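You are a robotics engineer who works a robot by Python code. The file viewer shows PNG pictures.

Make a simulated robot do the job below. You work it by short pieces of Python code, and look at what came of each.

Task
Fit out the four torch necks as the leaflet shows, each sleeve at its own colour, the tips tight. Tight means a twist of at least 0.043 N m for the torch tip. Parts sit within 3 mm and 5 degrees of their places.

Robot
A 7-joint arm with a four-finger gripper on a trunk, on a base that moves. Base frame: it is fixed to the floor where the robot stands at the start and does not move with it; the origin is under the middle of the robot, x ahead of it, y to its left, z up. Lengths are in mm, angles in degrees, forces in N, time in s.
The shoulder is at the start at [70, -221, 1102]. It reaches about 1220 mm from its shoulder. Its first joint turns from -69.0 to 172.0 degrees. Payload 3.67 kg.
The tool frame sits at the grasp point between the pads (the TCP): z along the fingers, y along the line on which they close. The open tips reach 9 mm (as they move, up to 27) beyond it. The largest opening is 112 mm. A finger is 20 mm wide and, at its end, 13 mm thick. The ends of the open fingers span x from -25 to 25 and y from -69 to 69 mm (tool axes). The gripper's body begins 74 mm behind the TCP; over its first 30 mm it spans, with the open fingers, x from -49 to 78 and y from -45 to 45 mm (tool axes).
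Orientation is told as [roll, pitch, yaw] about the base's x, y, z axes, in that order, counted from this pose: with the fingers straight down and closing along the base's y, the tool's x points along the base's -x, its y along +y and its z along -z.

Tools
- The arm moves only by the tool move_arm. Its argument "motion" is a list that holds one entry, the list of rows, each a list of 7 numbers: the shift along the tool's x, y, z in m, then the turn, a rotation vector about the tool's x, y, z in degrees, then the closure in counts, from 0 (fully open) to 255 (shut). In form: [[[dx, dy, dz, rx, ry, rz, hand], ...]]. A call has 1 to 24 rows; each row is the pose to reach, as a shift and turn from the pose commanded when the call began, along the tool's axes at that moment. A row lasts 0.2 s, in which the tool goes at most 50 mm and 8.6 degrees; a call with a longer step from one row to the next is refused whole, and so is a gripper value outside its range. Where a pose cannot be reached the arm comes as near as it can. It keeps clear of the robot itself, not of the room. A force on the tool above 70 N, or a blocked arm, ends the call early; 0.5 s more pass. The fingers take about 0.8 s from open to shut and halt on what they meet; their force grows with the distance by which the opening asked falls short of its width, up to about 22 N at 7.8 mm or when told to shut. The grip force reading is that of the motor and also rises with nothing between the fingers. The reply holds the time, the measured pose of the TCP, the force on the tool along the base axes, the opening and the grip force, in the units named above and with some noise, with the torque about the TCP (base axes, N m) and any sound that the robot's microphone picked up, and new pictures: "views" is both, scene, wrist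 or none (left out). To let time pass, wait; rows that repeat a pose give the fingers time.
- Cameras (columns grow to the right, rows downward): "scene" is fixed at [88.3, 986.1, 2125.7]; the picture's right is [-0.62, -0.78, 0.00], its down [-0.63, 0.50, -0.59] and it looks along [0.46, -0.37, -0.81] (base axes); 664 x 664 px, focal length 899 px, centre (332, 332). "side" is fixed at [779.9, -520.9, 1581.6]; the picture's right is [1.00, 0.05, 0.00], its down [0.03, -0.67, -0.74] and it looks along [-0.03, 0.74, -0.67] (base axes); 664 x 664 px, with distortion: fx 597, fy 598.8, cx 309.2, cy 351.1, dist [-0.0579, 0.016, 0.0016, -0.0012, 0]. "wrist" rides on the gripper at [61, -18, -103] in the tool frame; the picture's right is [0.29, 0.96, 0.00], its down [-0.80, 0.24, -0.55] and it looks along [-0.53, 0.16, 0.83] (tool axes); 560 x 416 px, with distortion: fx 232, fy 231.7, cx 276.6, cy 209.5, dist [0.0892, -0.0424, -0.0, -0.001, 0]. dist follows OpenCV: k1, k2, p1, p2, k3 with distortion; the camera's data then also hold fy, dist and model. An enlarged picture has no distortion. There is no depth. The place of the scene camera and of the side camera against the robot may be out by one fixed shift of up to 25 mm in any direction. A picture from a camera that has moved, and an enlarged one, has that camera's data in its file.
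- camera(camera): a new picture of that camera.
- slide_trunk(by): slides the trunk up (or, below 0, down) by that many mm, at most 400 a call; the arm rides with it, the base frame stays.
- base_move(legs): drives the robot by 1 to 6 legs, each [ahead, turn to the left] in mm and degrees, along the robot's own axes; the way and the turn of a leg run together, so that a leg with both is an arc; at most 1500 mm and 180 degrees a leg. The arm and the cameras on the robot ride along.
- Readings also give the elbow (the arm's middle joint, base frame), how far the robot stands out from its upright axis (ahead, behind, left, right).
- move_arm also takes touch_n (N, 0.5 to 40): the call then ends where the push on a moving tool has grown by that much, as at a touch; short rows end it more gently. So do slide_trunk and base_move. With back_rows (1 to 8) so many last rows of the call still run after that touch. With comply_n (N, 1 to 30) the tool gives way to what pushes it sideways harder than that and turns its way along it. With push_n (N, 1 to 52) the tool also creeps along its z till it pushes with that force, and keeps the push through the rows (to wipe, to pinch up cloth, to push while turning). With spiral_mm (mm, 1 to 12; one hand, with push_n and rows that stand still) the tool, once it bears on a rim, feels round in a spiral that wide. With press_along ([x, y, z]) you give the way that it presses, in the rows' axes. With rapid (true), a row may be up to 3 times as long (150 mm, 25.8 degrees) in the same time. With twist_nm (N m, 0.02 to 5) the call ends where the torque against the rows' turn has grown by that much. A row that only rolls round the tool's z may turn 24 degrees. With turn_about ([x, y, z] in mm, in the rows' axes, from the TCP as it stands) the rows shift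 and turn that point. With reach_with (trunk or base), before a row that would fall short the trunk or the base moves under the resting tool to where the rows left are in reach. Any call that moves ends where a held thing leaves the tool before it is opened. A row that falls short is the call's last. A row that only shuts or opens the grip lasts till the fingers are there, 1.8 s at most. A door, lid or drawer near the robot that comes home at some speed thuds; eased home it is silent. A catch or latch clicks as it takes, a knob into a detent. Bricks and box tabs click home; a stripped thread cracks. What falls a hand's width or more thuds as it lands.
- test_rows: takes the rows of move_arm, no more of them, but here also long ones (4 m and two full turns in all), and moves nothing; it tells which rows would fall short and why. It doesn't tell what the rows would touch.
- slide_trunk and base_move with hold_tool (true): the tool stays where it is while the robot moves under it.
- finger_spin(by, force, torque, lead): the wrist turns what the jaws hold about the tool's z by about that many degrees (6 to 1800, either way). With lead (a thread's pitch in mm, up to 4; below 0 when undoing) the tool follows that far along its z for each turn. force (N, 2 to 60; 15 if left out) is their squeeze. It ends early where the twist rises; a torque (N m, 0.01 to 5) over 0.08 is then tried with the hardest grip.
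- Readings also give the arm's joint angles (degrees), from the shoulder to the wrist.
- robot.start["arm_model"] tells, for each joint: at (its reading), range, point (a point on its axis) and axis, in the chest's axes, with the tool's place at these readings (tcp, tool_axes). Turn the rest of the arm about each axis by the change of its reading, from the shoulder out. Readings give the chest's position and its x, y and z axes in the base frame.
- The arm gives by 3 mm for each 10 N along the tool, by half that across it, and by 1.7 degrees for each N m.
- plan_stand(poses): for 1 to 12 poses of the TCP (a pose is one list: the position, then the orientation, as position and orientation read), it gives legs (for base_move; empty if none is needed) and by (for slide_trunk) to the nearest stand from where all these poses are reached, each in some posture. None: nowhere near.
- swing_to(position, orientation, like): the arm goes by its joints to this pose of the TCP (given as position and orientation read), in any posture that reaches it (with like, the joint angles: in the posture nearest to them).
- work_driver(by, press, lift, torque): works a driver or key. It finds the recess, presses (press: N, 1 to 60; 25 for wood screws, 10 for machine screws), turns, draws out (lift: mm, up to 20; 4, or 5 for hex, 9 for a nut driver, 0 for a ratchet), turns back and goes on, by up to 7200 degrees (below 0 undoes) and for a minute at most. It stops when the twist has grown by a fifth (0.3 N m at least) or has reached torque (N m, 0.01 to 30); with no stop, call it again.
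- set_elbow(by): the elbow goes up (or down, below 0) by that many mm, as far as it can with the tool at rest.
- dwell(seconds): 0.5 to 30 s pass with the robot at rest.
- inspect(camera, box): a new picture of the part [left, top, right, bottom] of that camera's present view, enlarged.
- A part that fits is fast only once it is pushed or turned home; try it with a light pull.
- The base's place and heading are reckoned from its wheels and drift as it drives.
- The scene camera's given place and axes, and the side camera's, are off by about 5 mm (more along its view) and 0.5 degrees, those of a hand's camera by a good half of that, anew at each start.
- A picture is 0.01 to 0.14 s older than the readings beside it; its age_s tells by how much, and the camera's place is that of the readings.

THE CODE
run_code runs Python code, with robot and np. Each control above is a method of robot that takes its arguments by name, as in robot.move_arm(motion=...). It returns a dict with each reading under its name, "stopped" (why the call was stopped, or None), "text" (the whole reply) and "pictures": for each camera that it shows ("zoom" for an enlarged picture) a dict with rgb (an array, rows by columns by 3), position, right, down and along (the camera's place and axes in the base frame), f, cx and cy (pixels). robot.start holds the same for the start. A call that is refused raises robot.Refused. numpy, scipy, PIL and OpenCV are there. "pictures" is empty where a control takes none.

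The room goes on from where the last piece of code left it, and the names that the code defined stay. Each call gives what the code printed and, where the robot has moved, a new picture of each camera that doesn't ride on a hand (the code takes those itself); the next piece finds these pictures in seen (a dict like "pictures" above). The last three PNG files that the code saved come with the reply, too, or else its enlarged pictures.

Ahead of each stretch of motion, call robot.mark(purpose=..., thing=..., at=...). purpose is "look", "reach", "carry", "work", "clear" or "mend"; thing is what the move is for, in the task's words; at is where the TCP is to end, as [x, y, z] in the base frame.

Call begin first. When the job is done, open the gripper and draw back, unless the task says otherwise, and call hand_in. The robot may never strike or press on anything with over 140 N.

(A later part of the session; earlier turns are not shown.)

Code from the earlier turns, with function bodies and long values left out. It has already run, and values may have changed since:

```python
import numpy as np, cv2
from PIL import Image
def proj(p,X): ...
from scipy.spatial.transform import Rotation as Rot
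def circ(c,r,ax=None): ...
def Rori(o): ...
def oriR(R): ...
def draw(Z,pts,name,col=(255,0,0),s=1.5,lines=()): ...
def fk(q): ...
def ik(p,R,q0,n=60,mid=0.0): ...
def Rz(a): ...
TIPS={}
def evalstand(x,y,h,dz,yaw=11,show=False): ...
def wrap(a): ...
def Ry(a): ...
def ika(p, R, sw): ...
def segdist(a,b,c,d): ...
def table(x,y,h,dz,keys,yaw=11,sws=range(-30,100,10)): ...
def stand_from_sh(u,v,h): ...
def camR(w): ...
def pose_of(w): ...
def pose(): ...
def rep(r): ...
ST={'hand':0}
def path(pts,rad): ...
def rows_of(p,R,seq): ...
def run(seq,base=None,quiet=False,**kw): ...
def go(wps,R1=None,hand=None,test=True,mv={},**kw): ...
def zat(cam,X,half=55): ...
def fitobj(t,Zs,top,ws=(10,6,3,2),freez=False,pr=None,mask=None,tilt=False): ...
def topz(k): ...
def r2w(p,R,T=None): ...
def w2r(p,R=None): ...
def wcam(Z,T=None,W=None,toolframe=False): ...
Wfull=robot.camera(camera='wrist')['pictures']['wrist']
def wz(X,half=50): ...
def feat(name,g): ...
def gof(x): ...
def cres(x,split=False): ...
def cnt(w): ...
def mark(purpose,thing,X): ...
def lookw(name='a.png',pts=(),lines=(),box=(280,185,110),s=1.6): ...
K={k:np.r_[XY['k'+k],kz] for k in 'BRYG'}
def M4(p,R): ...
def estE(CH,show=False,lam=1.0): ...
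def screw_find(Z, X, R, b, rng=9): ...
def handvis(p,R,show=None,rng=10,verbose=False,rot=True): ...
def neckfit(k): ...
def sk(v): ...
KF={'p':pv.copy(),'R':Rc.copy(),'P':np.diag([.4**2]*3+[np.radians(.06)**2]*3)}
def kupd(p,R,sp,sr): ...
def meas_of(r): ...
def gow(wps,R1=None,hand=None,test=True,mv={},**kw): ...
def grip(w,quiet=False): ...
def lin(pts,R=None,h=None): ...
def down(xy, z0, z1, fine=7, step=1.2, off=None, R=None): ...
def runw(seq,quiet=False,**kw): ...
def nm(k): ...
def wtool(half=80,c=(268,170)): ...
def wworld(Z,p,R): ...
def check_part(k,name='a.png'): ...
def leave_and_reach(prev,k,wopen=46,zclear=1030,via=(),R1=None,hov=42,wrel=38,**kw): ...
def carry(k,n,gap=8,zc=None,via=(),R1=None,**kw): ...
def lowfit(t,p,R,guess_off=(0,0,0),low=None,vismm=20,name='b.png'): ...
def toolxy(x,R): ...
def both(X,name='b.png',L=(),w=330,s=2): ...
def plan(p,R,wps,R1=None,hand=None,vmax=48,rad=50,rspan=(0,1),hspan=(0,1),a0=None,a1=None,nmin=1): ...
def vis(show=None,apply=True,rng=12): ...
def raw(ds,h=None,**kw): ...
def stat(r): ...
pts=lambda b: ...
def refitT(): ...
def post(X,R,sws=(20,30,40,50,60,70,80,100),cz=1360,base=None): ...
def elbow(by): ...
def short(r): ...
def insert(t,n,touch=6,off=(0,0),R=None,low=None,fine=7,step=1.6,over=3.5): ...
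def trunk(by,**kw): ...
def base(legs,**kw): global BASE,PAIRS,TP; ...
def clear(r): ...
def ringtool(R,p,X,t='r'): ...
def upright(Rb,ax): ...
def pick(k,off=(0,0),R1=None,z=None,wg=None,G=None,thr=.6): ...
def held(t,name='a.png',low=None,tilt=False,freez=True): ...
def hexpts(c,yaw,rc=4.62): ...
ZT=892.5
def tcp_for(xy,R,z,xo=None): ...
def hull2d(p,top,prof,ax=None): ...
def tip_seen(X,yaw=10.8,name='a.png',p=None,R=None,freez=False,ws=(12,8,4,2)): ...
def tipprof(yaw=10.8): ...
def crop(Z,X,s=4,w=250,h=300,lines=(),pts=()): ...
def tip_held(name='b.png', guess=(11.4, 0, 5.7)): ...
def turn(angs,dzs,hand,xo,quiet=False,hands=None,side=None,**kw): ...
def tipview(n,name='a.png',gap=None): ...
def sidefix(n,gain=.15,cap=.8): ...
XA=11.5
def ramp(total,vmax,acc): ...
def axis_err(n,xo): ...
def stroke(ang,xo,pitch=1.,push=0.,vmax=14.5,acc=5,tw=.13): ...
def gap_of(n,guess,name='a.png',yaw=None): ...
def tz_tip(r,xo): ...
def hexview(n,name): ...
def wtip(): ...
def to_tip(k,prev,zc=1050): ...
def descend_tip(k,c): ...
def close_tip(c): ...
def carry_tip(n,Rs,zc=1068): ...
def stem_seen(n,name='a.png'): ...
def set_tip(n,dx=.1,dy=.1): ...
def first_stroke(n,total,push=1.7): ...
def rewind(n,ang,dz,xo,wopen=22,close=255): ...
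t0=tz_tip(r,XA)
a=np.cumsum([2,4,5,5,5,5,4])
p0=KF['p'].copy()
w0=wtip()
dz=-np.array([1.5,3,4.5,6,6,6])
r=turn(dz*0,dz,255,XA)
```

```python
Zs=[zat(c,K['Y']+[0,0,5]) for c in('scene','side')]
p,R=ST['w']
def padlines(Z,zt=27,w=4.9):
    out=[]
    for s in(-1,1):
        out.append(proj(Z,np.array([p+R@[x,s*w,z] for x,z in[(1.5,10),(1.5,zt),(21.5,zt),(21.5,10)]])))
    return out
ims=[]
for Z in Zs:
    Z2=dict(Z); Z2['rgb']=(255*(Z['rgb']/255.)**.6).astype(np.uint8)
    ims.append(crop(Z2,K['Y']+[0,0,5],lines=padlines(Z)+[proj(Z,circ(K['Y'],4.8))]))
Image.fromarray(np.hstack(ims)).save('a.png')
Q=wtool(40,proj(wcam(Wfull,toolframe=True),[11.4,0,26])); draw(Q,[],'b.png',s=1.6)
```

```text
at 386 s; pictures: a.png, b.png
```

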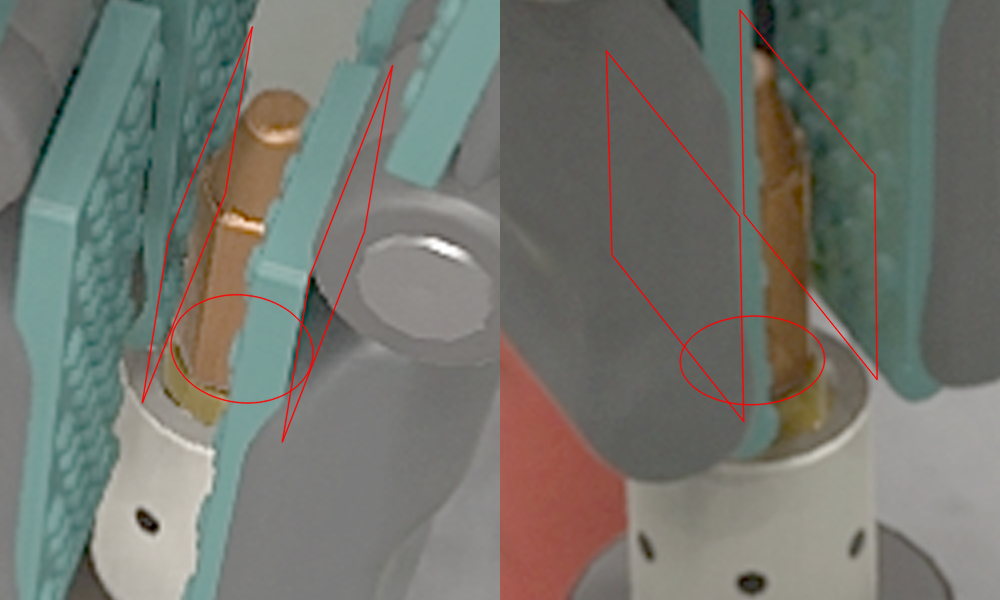

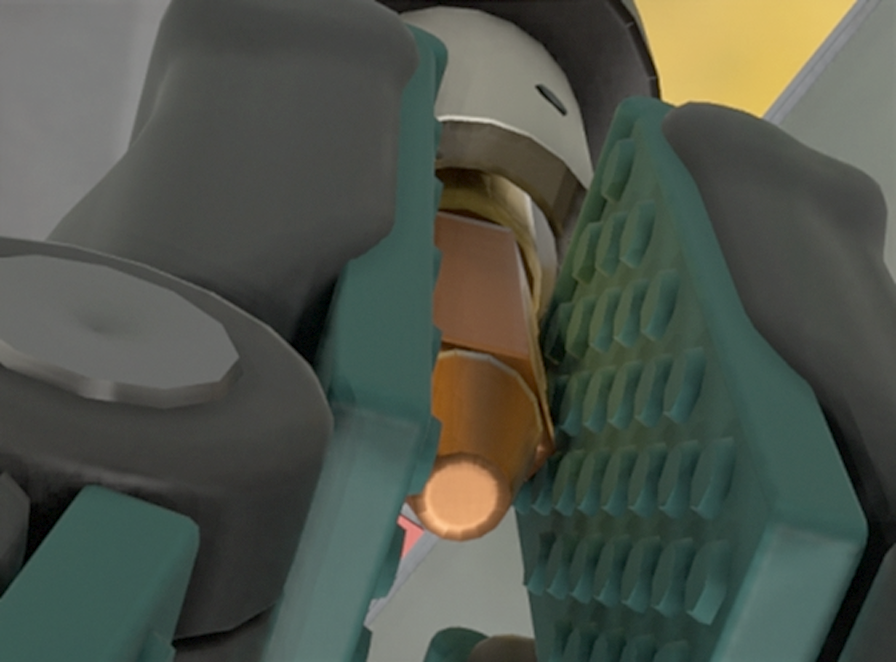

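```python
RT=Rori([0,0,-109.2])
def to_tip(k,prev,zc=1056):
    p=KF['p'].copy(); Hh=tcp_for(TIPS[k],RT,922)
    mark('clear',prev,np.r_[p[:2],zc]); grip(26,quiet=True)
    mark('reach','torch tip',np.r_[Hh[:2],ZT])
    seq=plan(p,KF['R'],[[*p[:2],zc],[K['G'][0]-10,85,zc],[*Hh[:2],1000],Hh],RT,hand=cnt(26),rad=[16,40,50],vmax=40,rspan=(.075,.97))
    P=np.array([s[0] for s in seq]); print(len(seq),P.round()[::2].tolist(),[round(oriR(s[1])[2]) for s in seq[::2]])
    t=robot.test_rows(motion=[rows_of(p,KF['R'],seq[::-1][::(len(seq)+23)//24][::-1])])['text']; assert t.startswith('every row'),t
    return runw(seq)
r=to_tip('t2','torch tip'); clear(r)
x,c,q=tip_seen(TIPS['t2'])
tipview('Y','b.png',gap=0)
```

```text
24 [[715.0, 245.0, 1024.0], [715.0, 240.0, 1053.0], [718.0, 193.0, 1056.0], [721.0, 146.0, 1056.0], [724.0, 98.0, 1055.0], [721.0, 52.0, 1045.0], [715.0, 8.0, 1030.0], [709.0, -37.0, 1014.0], [704.0, -72.0, 984.0], [703.0, -79.0, 949.0], [703.0, -79.0, 931.0], [703.0, -79.0, 923.0]] [120, 121, 137, 153, 169, -175, -158, -142, -126, -114, -109, -109]
t 393.0 stop None | w [702.43 -80.45 924.96] [  -0.24   -0.08 -109.13] | cmd [702.93 -79.58 923.39] [  -0.01   -0.03 -109.2 ] | F [-0.2, -0.1, 0.2] T [-0.01, 0.0, -0.01] grip 25.6 0.0 
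    q [115.4, 70.9, 32.9, 111.1, 85.8, 56.8, -42.2] el [338.1, -242.4, 1414.3] tilt [0.0, -0.0008] trunk 28.0 ["joints allow a turn about the tool's z of: [210.0, -130.0]"]
  forearm axis to leaflet edge 648 wrist u 677 wrist z 1146 chest z 1361.0
  tip off by [0.84 1.95 0.  ] in tool [13.86  0.25 36.78] [0.66]
at 393 s; pictures: scene, side, a.png, b.png
```

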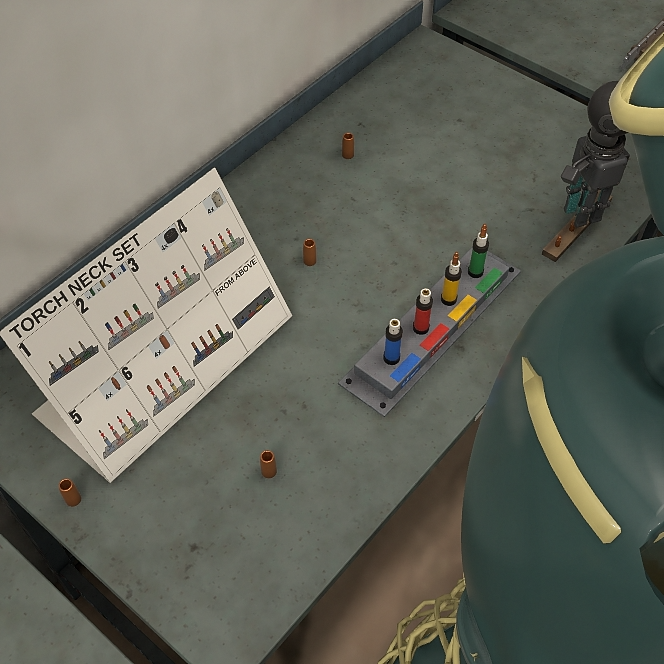

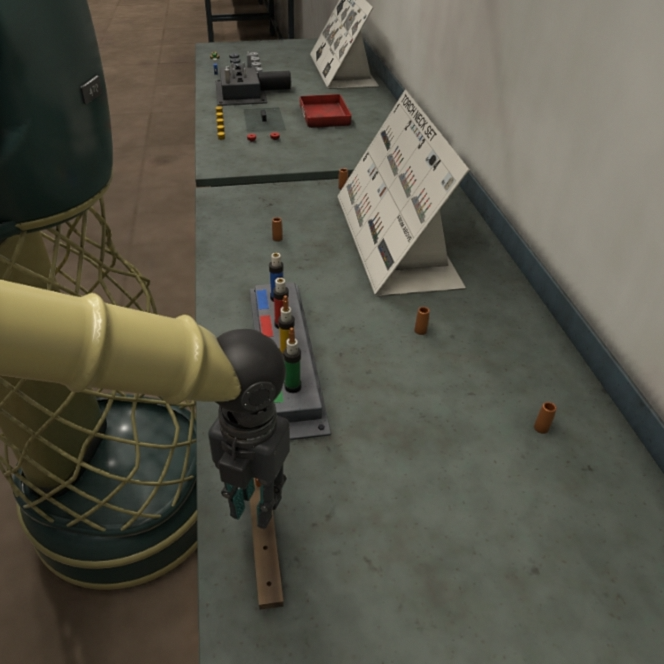

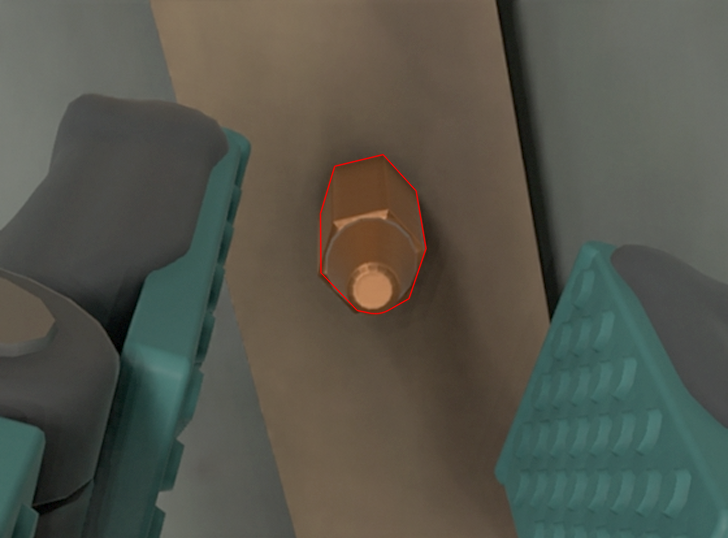

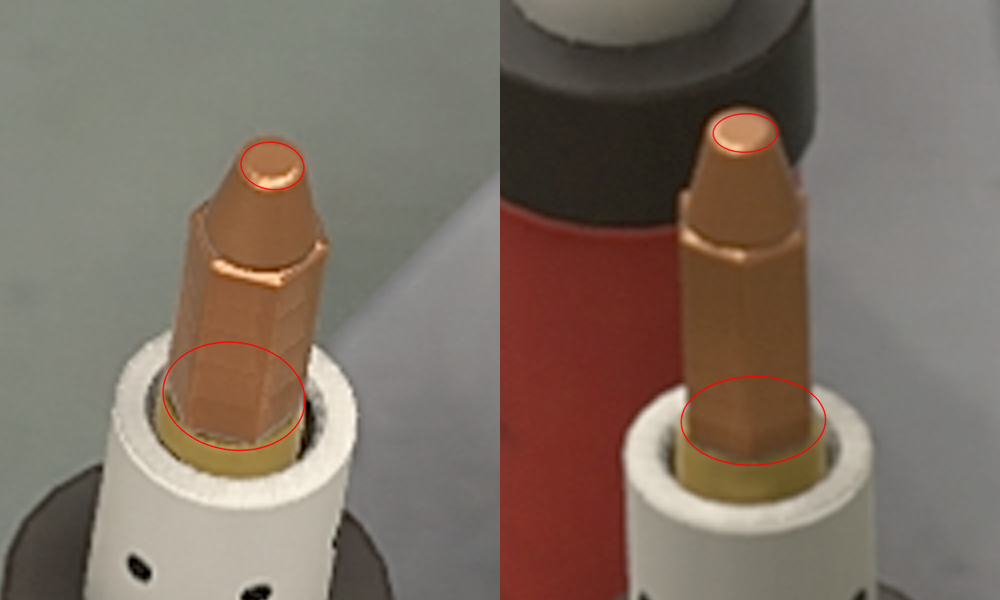

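```python
def avgpose(n=8):
    ps=[];Rs=[]
    for i in range(n):
        r=robot.camera(camera='wrist'); b=r2w(*pose_of(r['pictures']['wrist'])); ps.append(b[0]); Rs.append(b[1])
    ps=np.array(ps); print('  avg',ps.mean(0),ps.std(0),oriR(Rot.from_matrix(Rs).mean().as_matrix())); return ps.mean(0)
pa=avgpose(); print(KF['p'])
x,c,q=tip_seen(TIPS['t2'],freez=True)
```

```text
avg [702.25 -80.4  925.82] [0. 0. 0.] [  -0.27    0.03 -109.18]
[702.93 -79.58 923.39]
  tip off by [ 0.94  0.85 -4.06] in tool [12.86  0.71 40.85] [0.57]
at 393 s; pictures: a.png
```

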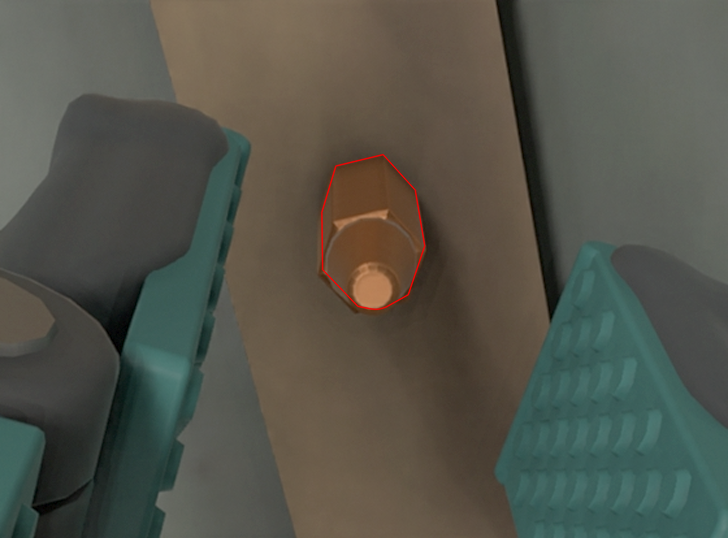

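```python
KF['p'][2]=924.6; KF['P'][2,2]=.3
x,c,q=tip_seen(TIPS['t2'])
x,c,q=descend_tip('t2',c)
```

```text
tip off by [0.85 1.62 0.  ] in tool [13.55  0.38 37.99] [0.63]
t 394.5 stop None | w [703.01 -78.46 893.82] [  -0.32   -0.09 -109.19] | cmd [703.51 -78.23 893.01] [  -0.02   -0.01 -109.2 ] | F [0.0, 0.1, 0.1] T [-0.01, 0.02, 0.01] grip 23.2 0.0 
    q [111.9, 68.8, 32.5, 109.4, 85.1, 52.9, -41.2] el [355.9, -234.2, 1408.7] tilt [0.0001, -0.0008] trunk 28.0 ["joints allow a turn about the tool's z of: [210.0, -130.0]"]
  tip off by [0.31 0.02 0.  ] in tool [12.    0.54  6.41] [0.56]
at 394 s; pictures: scene, side, a.png
```

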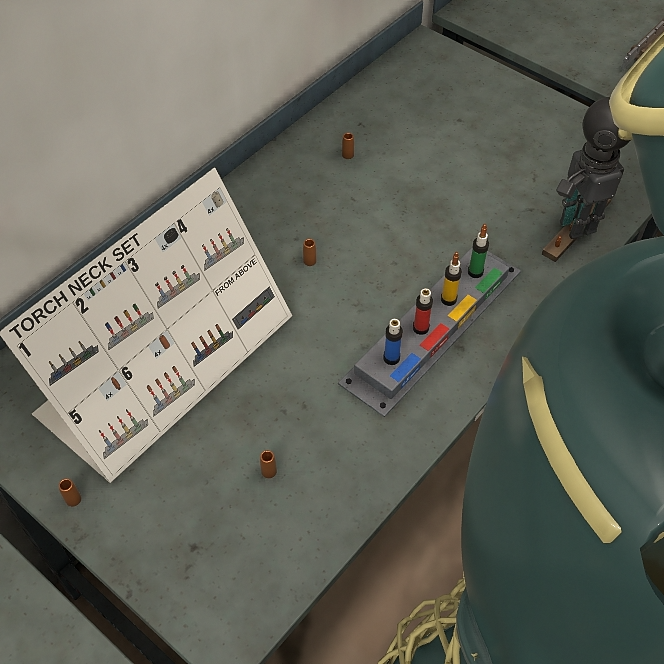

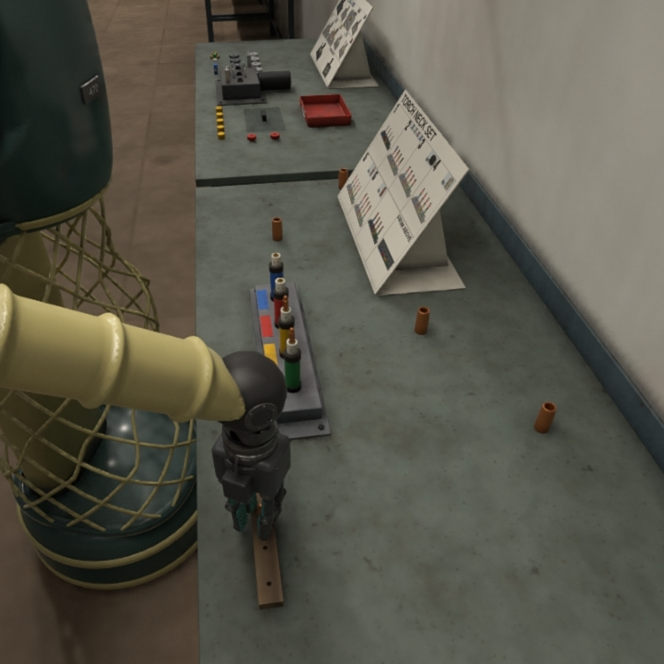

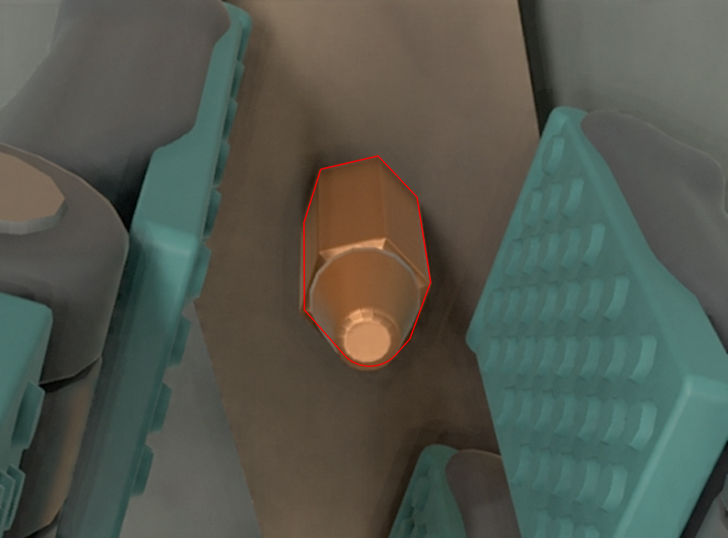

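```python
def close_tip(c):
    q=KF['p']+KF['R']@np.r_[(c[0]-11.35)*.8,c[1],0]; q[2]=ZT
    r=runw([(q,KF['R'],cnt(18)),(q,KF['R'],255)]); return r
r=close_tip(c); ch=tip_held('m.png')
assert 8.5<r['grip_width']<11.5 and abs(ch[0]-11.5)<1.2
RS=Rori([0,0,38]); r=carry_tip('R',RS); p,Rv,nn=vis(); ch=tip_held(); Q,c0=stem_seen('R')
```

```text
t 395.5 stop None | w [703.56 -78.05 892.29] [   0.08   -0.2  -109.23] | cmd [704.05 -77.95 892.45] [  -0.01   -0.02 -109.21] | F [-0.8, 0.3, -0.7] T [-0.04, 0.02, -0.03] grip 9.4 21.9 
    q [111.9, 68.7, 32.4, 109.6, 84.4, 52.6, -40.6] el [355.9, -234.2, 1408.7] tilt [0.0002, -0.0007] trunk 28.0 ["joints allow a turn about the tool's z of: [210.0, -130.0]"]
  held tip in tool [11.31 -0.17  5.7 ] [0.29]
min z over fitted necks 1067.0224685292985 30
t 402.2 stop None | w [ 714.04  320.72 1023.2 ] [-0.04  0.3  37.68] | cmd [ 714.44  320.44 1023.73] [-0.    0.01 37.99] | F [0.2, -0.1, -0.3] T [0.01, 0.02, -0.01] grip 9.4 21.8 
    q [111.0, 35.4, 50.0, 128.1, 87.3, 58.4, -139.0] el [602.4, -71.3, 1500.2] tilt [0.0003, -0.0004] trunk 28.0 ["joints allow a turn about the tool's z of: [310.0, -30.0]"]
  vis [ 714.57  321.28 1022.97] [ 0.24  0.06 37.3 ] (4, 4) minus cmd [ 0.13  0.84 -0.76] minus w [ 0.53  0.56 -0.22] tilt [0.0003, -0.0004]
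  held tip in tool [10.97  0.03  5.7 ] [0.37]
stem in tool by belief [11.92 -0.58 40.59]
at 402 s; pictures: scene, side, b.png, m.png, a.png
```

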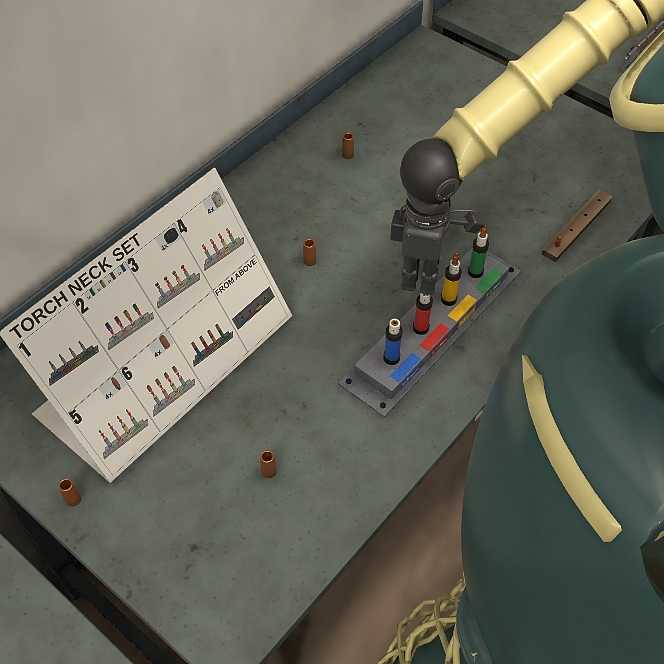

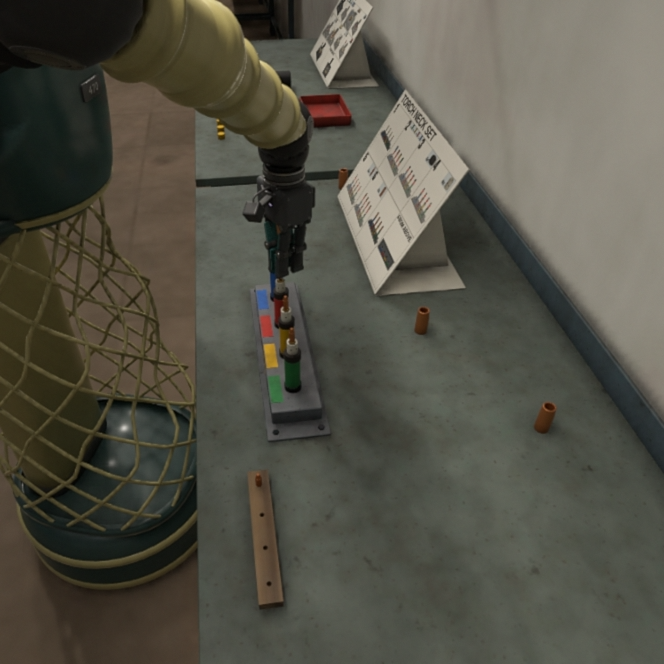

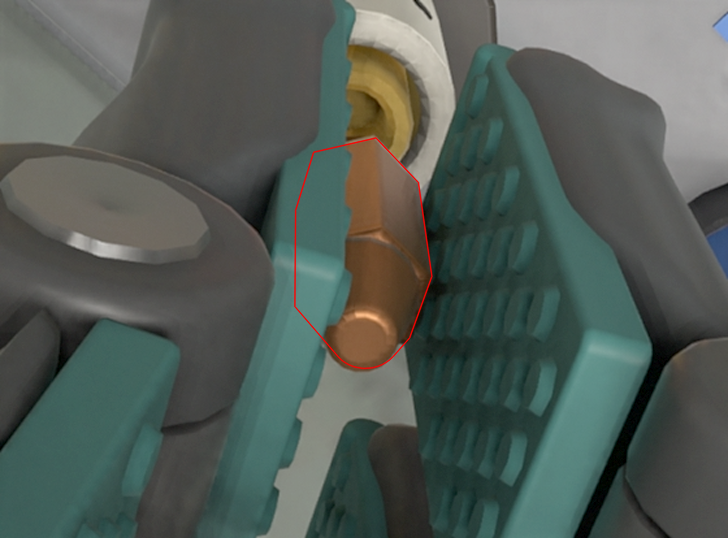

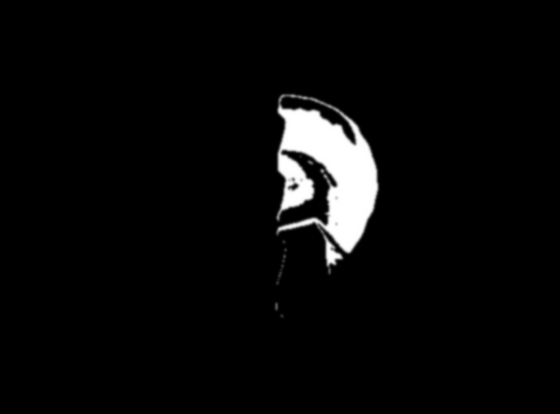

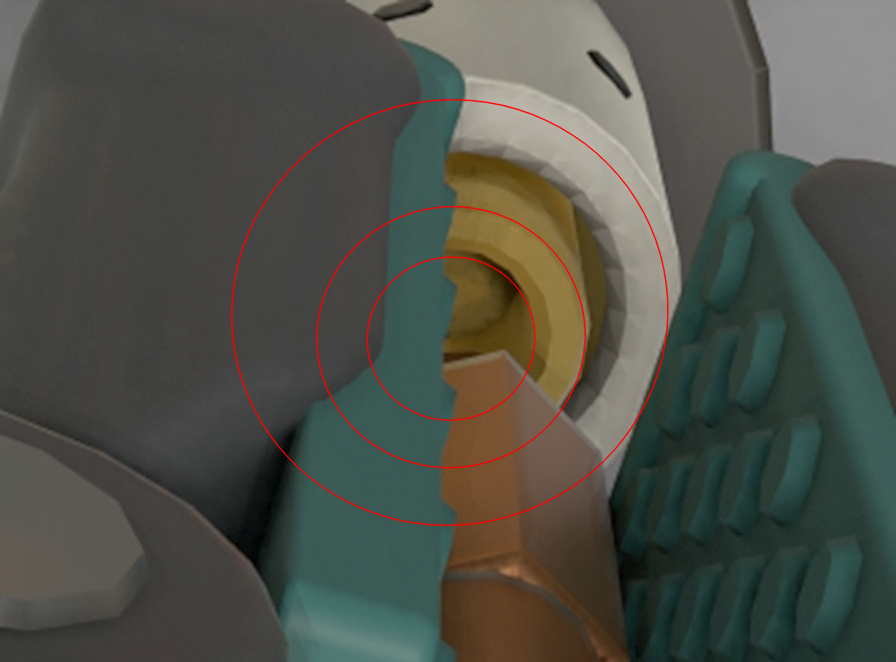

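```python
XA=11.1
G=set_tip('R',dx=.5,dy=0.); p,Rv,nn=vis(apply=False); ch=tip_held(); print(ST['r']['stopped'])
```

```text
t 404.9 stop stopped in row 11: the force on the tool changed by as much  | w [ 713.72  319.62 1017.16] [ 0.03  0.17 37.64] | cmd [ 714.16  320.01 1017.16] [ 0.    0.   37.98] | F [-1.3, 2.1, 0.4] T [0.06, 0.02, -0.04] grip 9.4 21.5 
    q [110.6, 35.4, 49.6, 127.9, 86.7, 58.0, -138.9] el [600.4, -73.4, 1499.2] tilt [0.0001, -0.0002] trunk 28.0 ["joints allow a turn about the tool's z of: [310.0, -30.0]"]
  vis [ 714.09  319.75 1016.78] [ 0.27  0.05 37.25] (4, 4) minus cmd [-0.08 -0.27 -0.38] minus w [ 0.36  0.12 -0.38] tilt [0.0001, -0.0002]
  held tip in tool [11.06  0.01  5.7 ] [0.39]
stopped in row 11: the force on the tool changed by as much as was asked; the commanded pose now lies on the row's line, as far along as the tool got
at 405 s; pictures: scene, side, b.png
```

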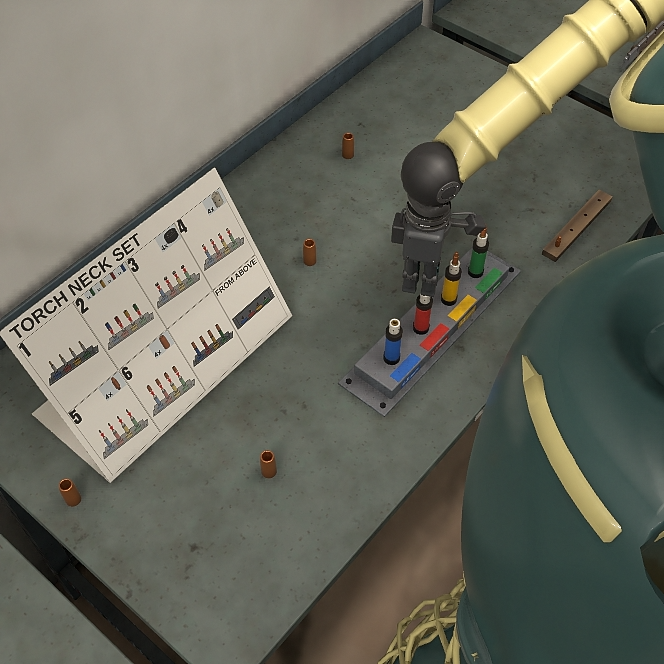

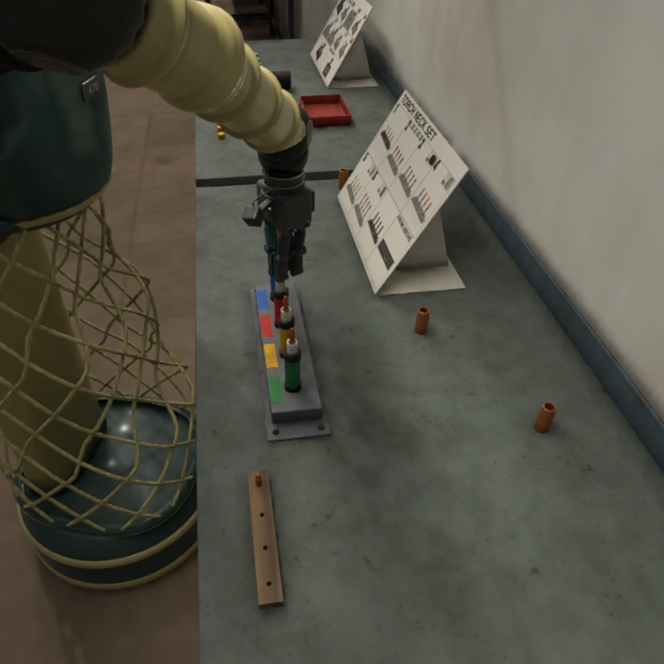

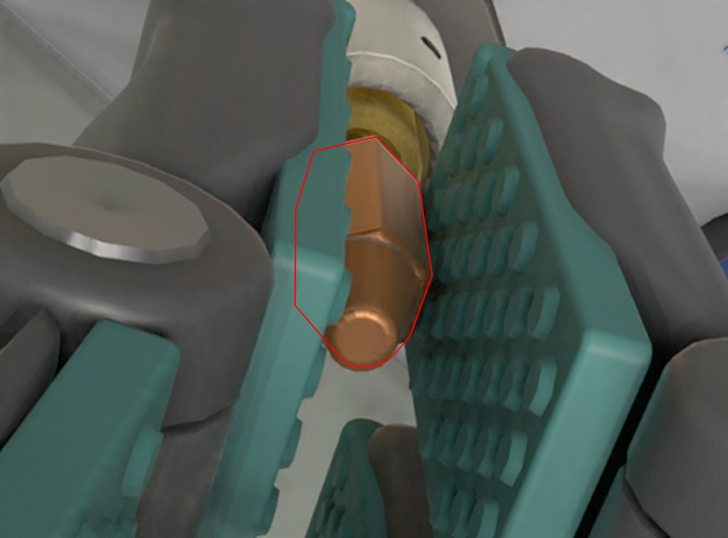

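```python
KF['p'][2]=1016.9; KF['p'][:2]=(KF['p'][:2]+p[:2])/2
def first_stroke(n,total,push=1.5):
    mark('work','torch tip',np.r_[KF['p'][:2],1012.2])
    a1=np.cumsum([1,4]+[8.2]*22); d1=np.minimum(np.arange(1,25)/3,1)*push+a1/360*.6
    r=turn(a1,d1,255,XA,twist_nm=.13)
    if r['stopped']: return r
    a2=ramp(total-a1[-1],8.2,4.1)
    return turn(a2,a2/360,255,XA,side=sidefix(len(a2)),twist_nm=.13)
r=first_stroke('R',296); g=gap_of('R',3.6); ch=tip_held()
```

```text
t 410.2 stop None | w [ 695.62  306.64 1015.72] [  -0.06    0.09 -147.78] | cmd [ 696.02  307.07 1015.09] [   0.      0.   -147.42] | F [-1.3, 3.3, 0.1] T [0.04, 0.08, 0.04] grip 9.4 21.4 
    q [106.8, 40.1, 53.4, 130.4, 83.2, 62.3, 46.8] el [579.6, -104.7, 1464.5] tilt [0.0001, -0.0004] trunk 28.0 ["joints allow a turn about the tool's z of: [120.0, -220.0]"]
t 413.5 stop None | w [ 703.39  324.33 1015.86] [  0.19   0.03 101.67] | cmd [ 702.88  324.4  1014.78] [  0.     0.   101.98] | F [-0.4, 0.0, 4.2] T [-0.05, 0.02, -0.03] grip 9.4 21.3 
    q [101.2, 40.0, 59.6, 129.0, 82.0, 66.8, 158.0] el [588.4, -103.1, 1433.6] tilt [-0.0001, -0.0006] trunk 28.0 ["joints allow a turn about the tool's z of: [10.0, -330.0]"]
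  gap 3.2 score 20.1
  held tip in tool [11.34 -0.11  5.7 ] [0.31]
at 413 s; pictures: scene, side, a.png, b.png
```

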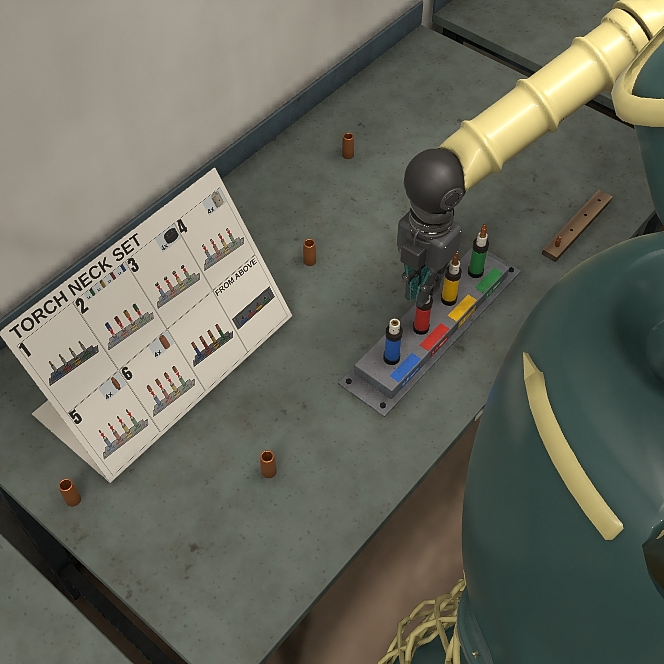

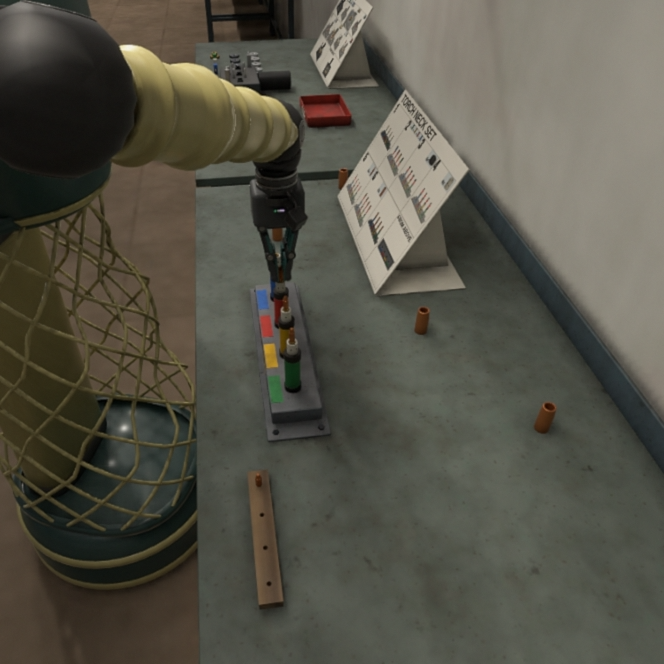

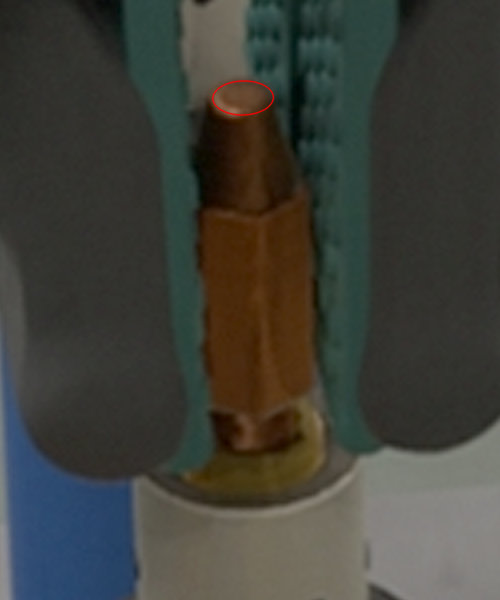

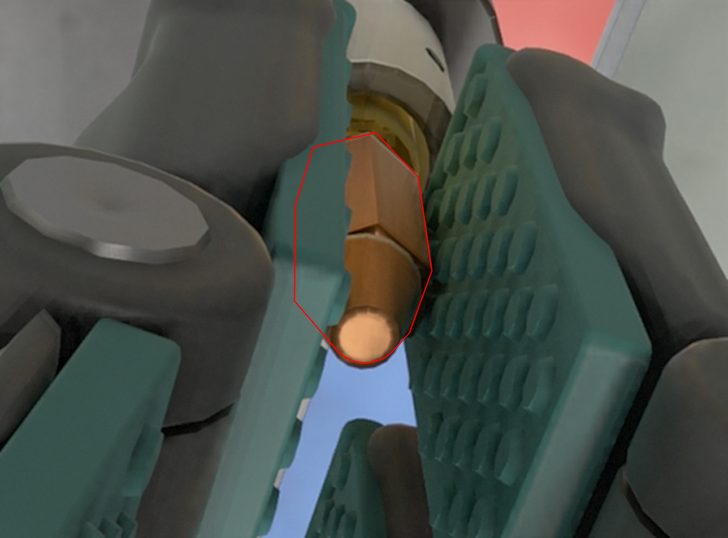

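```python
XA=11.4
for i,gg in enumerate((2.35,1.5,.65)):
    r=rewind('R',305,-.7 if i==0 else 0,XA); w0=wtip()
    r=stroke(305,XA); g=gap_of('R',gg); print(tz_tip(r,XA))
    if r['stopped'] or abs(g-gg)>.5 or r['elbow'][2]<1330: break
Image.fromarray(np.hstack([w0,wtip()])).save('b.png')
```

```text
t 417.9 stop None | w [ 712.37  321.03 1015.3 ] [ 0.24  0.13 46.94] | cmd [ 713.27  321.58 1015.48] [ 0.    0.   46.98] | F [-1.4, 1.7, 0.3] T [0.08, -0.02, -0.04] grip 9.4 21.9 
    q [111.1, 34.9, 49.0, 128.0, 87.0, 57.3, -148.0] el [604.7, -68.0, 1498.9] tilt [0.0002, -0.0003] trunk 28.0 ["joints allow a turn about the tool's z of: [320.0, -20.0]"]
t 422.9 stop None | w [ 703.16  323.92 1013.24] [  0.04  -0.18 101.41] | cmd [ 703.13  324.4  1014.64] [  0.     0.   101.98] | F [-3.4, 1.3, 0.3] T [0.09, 0.09, -0.02] grip 9.4 21.8 
    q [102.4, 39.9, 58.9, 129.2, 82.8, 66.2, 158.2] el [589.5, -100.7, 1432.8] tilt [-0.0001, -0.0002] trunk 28.0 ["joints allow a turn about the tool's z of: [10.0, -330.0]"]
  gap 2.45 score 19.5
0.014841092942057214
t 427.2 stop None | w [ 712.91  321.58 1014.17] [ 0.27  0.22 46.97] | cmd [ 713.27  321.58 1014.64] [ 0.    0.   46.98] | F [-3.1, 2.4, -0.3] T [0.02, 0.06, -0.03] grip 9.4 21.9 
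    q [110.5, 35.0, 49.1, 127.8, 86.6, 57.4, -148.0] el [605.9, -68.1, 1497.5] tilt [0.0, -0.0002] trunk 28.0 ["joints allow a turn about the tool's z of: [320.0, -20.0]"]
t 432.6 stop None | w [ 702.81  324.5  1013.11] [  0.29  -0.12 101.67] | cmd [ 703.13  324.4  1013.79] [  0.     0.   101.98] | F [-1.5, 1.4, 0.4] T [0.04, 0.06, -0.01] grip 9.4 21.7 
    q [101.6, 40.0, 59.6, 129.1, 82.6, 66.7, 157.8] el [591.7, -102.6, 1430.6] tilt [-0.0002, -0.0005] trunk 28.0 ["joints allow a turn about the tool's z of: [10.0, -330.0]"]
  gap 1.6 score 20.8
0.0034159943980145695
t 436.9 stop None | w [ 713.92  321.43 1013.5 ] [ 0.33  0.15 46.95] | cmd [ 713.27  321.58 1013.79] [ 0.    0.   46.98] | F [-1.8, 3.4, 0.5] T [0.04, 0.04, -0.07] grip 9.4 22.0 
    q [111.1, 34.7, 48.7, 127.9, 86.9, 56.9, -148.1] el [601.8, -67.1, 1499.3] tilt [0.0, -0.0001] trunk 28.0 ["joints allow a turn about the tool's z of: [320.0, -20.0]"]
t 442.4 stop None | w [ 703.9   324.64 1013.3 ] [  0.22  -0.31 101.4 ] | cmd [ 703.13  324.4  1012.94] [  0.     0.   101.98] | F [-2.5, 2.8, 0.4] T [0.03, 0.01, -0.01] grip 9.4 21.6 
    q [101.7, 40.1, 59.4, 129.1, 82.7, 66.4, 157.9] el [589.3, -102.7, 1431.1] tilt [-0.0001, -0.0001] trunk 28.0 ["joints allow a turn about the tool's z of: [10.0, -330.0]"]
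  gap 0.85 score 23.0
0.011256056874060961
at 442 s; pictures: scene, side, a.png, b.png
```

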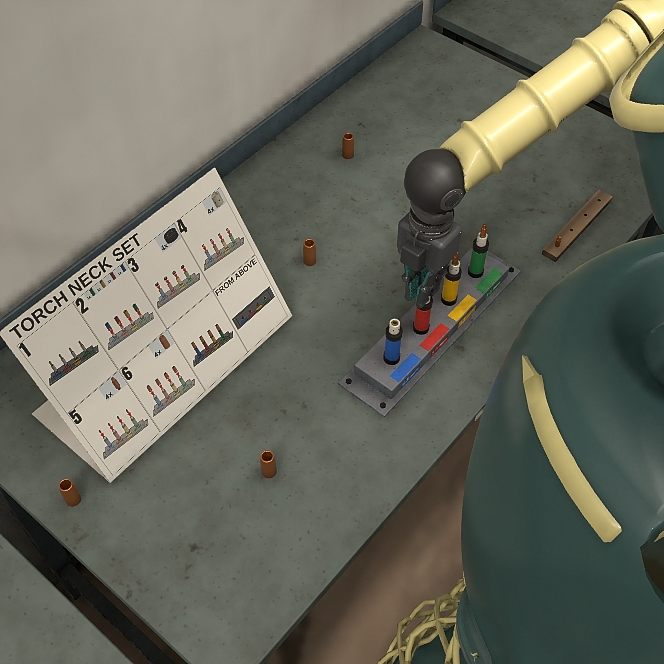

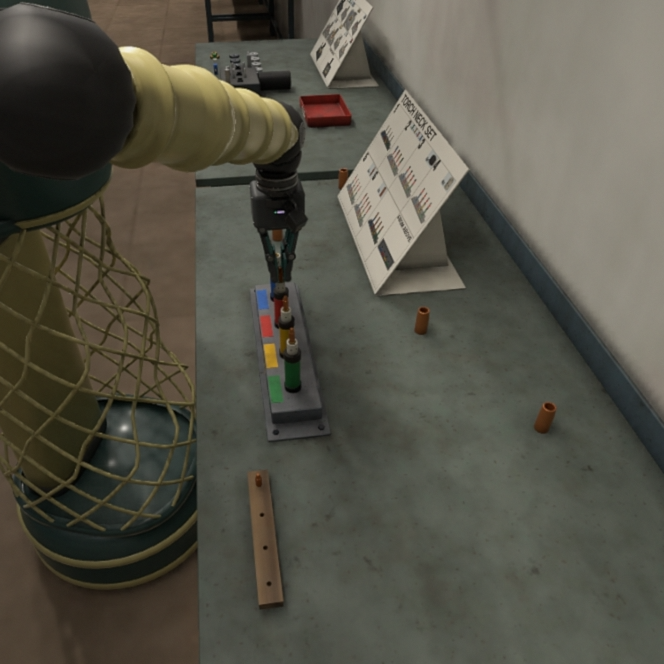

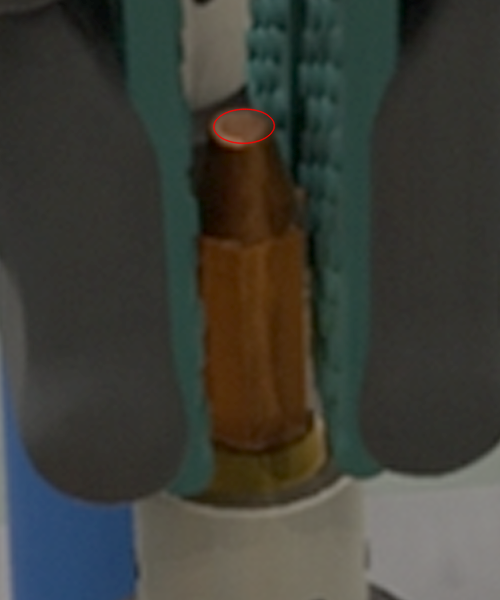

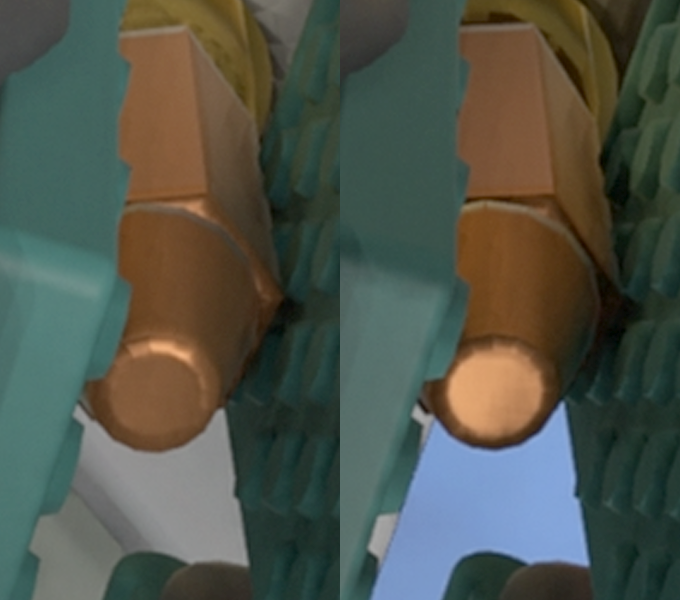

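```python
KF['p'][:2]-=np.array([-2.0,2.3])*.15
def last_stroke(n,back=312,main=288,fin=24):
    r=rewind(n,back,0,XA); w0=wtip()
    r=stroke(main,XA,pitch=.9); w1=wtip(); print('  twist',tz_tip(r,XA))
    a=np.cumsum([3,6,6,6,3])*fin/24; r=turn(a,a*0,255,XA,twist_nm=.06); print('  twist',tz_tip(r,XA),ST['turned'])
    g=gap_of(n,0.1); Image.fromarray(np.hstack([w0,w1,wtip()])).save('b.png'); return r
r=last_stroke('R')
```

```text
t 446.8 stop None | w [ 712.56  322.32 1013.04] [ 0.22  0.18 53.83] | cmd [ 712.2   322.46 1012.94] [ 0.    0.   53.98] | F [-2.7, -0.2, 0.3] T [-0.03, 0.03, 0.0] grip 9.4 21.9 
    q [110.9, 34.4, 48.5, 127.9, 86.6, 56.8, -154.5] el [605.7, -66.1, 1503.5] tilt [0.0, -0.0005] trunk 28.0 ["joints allow a turn about the tool's z of: [330.0, -10.0]"]
t 452.3 stop None | w [ 699.6   321.89 1012.07] [  0.06  -0.1  125.72] | cmd [ 698.8   322.47 1012.22] [  0.     0.   125.98] | F [-0.5, 0.3, 0.4] T [0.0, -0.02, 0.07] grip 9.4 21.7 
    q [102.3, 40.0, 58.1, 129.5, 82.1, 65.7, 134.1] el [587.6, -101.6, 1436.7] tilt [0.0, -0.0003] trunk 28.0 ["joints allow a turn about the tool's z of: [40.0, -300.0]"]
  twist 0.07260370591288365
t 453.5 stop None | w [ 703.87  324.1  1012.  ] [  0.2   -0.12 101.95] | cmd [ 703.13  324.4  1012.22] [  0.     0.   101.98] | F [-1.6, 0.1, 0.5] T [-0.02, -0.01, 0.09] grip 9.4 21.8 
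    q [101.7, 40.0, 59.4, 129.1, 82.5, 66.6, 157.5] el [589.4, -104.7, 1428.9] tilt [0.0001, -0.0007] trunk 28.0 ["joints allow a turn about the tool's z of: [10.0, -330.0]"]
  twist 0.1076064249097346 24.0
  gap 0.2 score 23.0
at 453 s; pictures: scene, side, a.png, b.png
```

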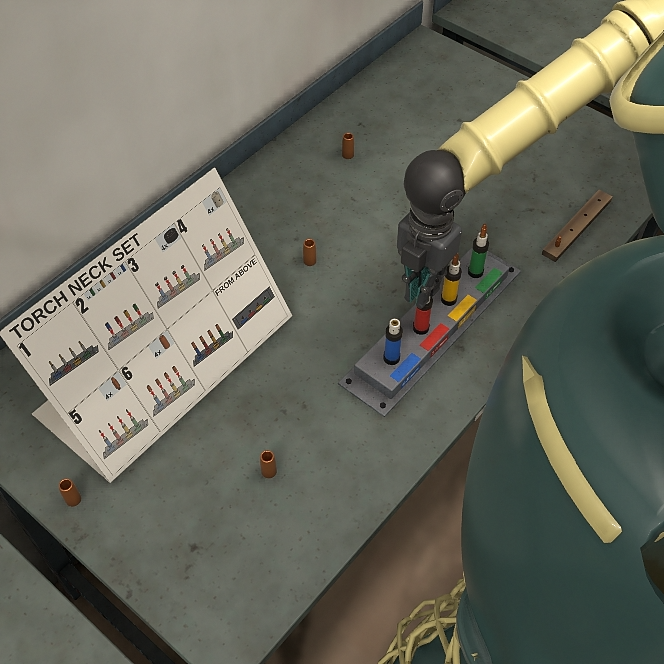

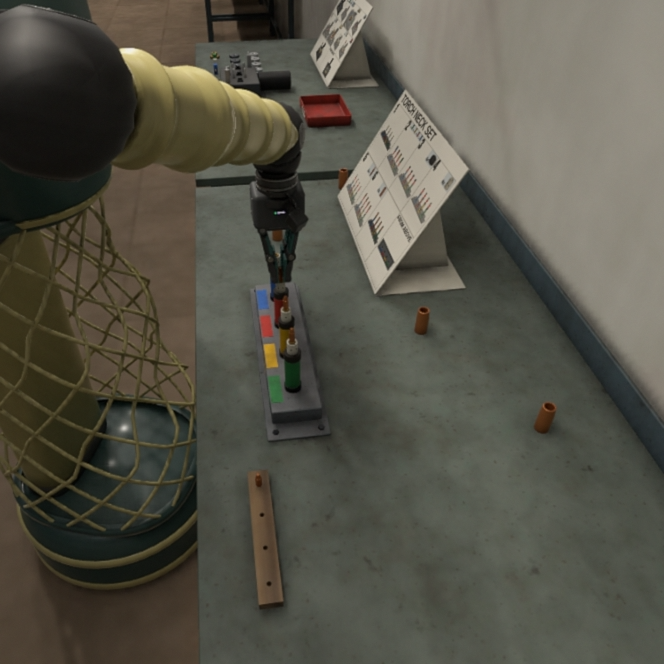

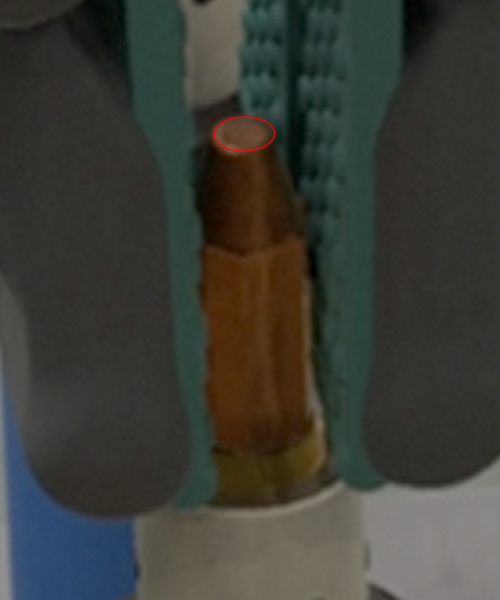

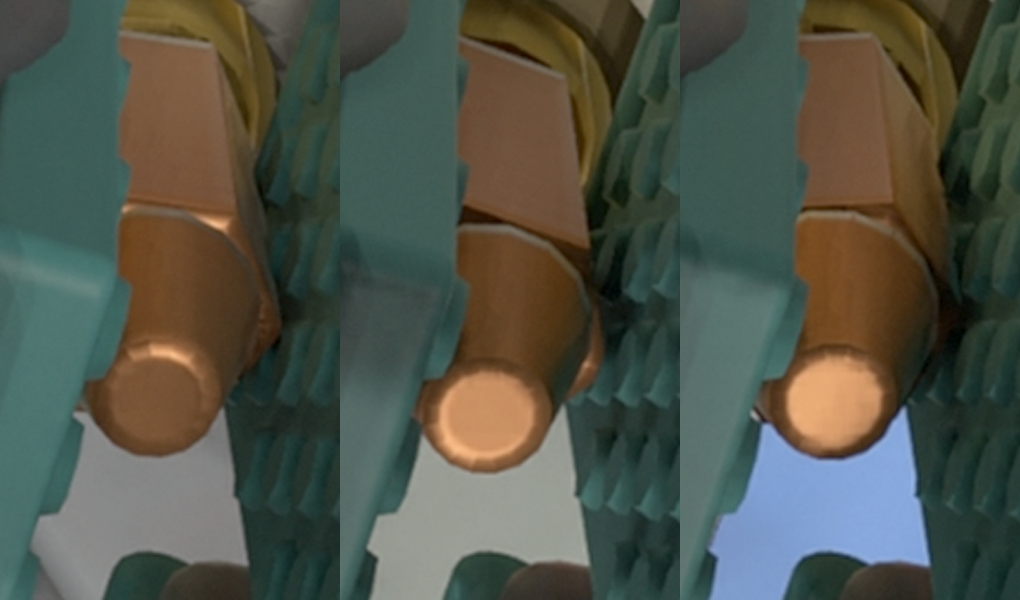

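```python
r=to_tip('t1','torch tip'); clear(r)
x,c,q=tip_seen(TIPS['t1'])
tipview('R','b.png',gap=0)
```

```text
26 [[703.0, 324.0, 1018.0], [703.0, 323.0, 1048.0], [707.0, 279.0, 1056.0], [712.0, 233.0, 1056.0], [716.0, 186.0, 1056.0], [720.0, 139.0, 1056.0], [722.0, 92.0, 1053.0], [715.0, 48.0, 1038.0], [704.0, 7.0, 1018.0], [696.0, -23.0, 984.0], [694.0, -30.0, 949.0], [694.0, -30.0, 931.0], [694.0, -30.0, 923.0]] [102, 102, 119, 135, 151, 168, -176, -159, -143, -126, -114, -109, -109]
t 460.6 stop None | w [692.38 -29.26 922.6 ] [  -0.21    0.15 -109.54] | cmd [693.39 -29.83 922.18] [  -0.01    0.   -109.22] | F [1.1, -0.4, -1.3] T [0.04, -0.01, 0.01] grip 25.6 0.1 
    q [105.6, 72.1, 44.3, 115.7, 80.5, 60.4, -35.1] el [335.7, -242.0, 1386.8] tilt [0.0, -0.0007] trunk 28.0 ["joints allow a turn about the tool's z of: [200.0, -130.0]"]
  forearm axis to leaflet edge 611 wrist u 676 wrist z 1143 chest z 1362.7
  tip off by [-0.12  0.27 -0.  ] in tool [11.4   0.26 35.58] [0.61]
at 461 s; pictures: scene, side, a.png, b.png
```

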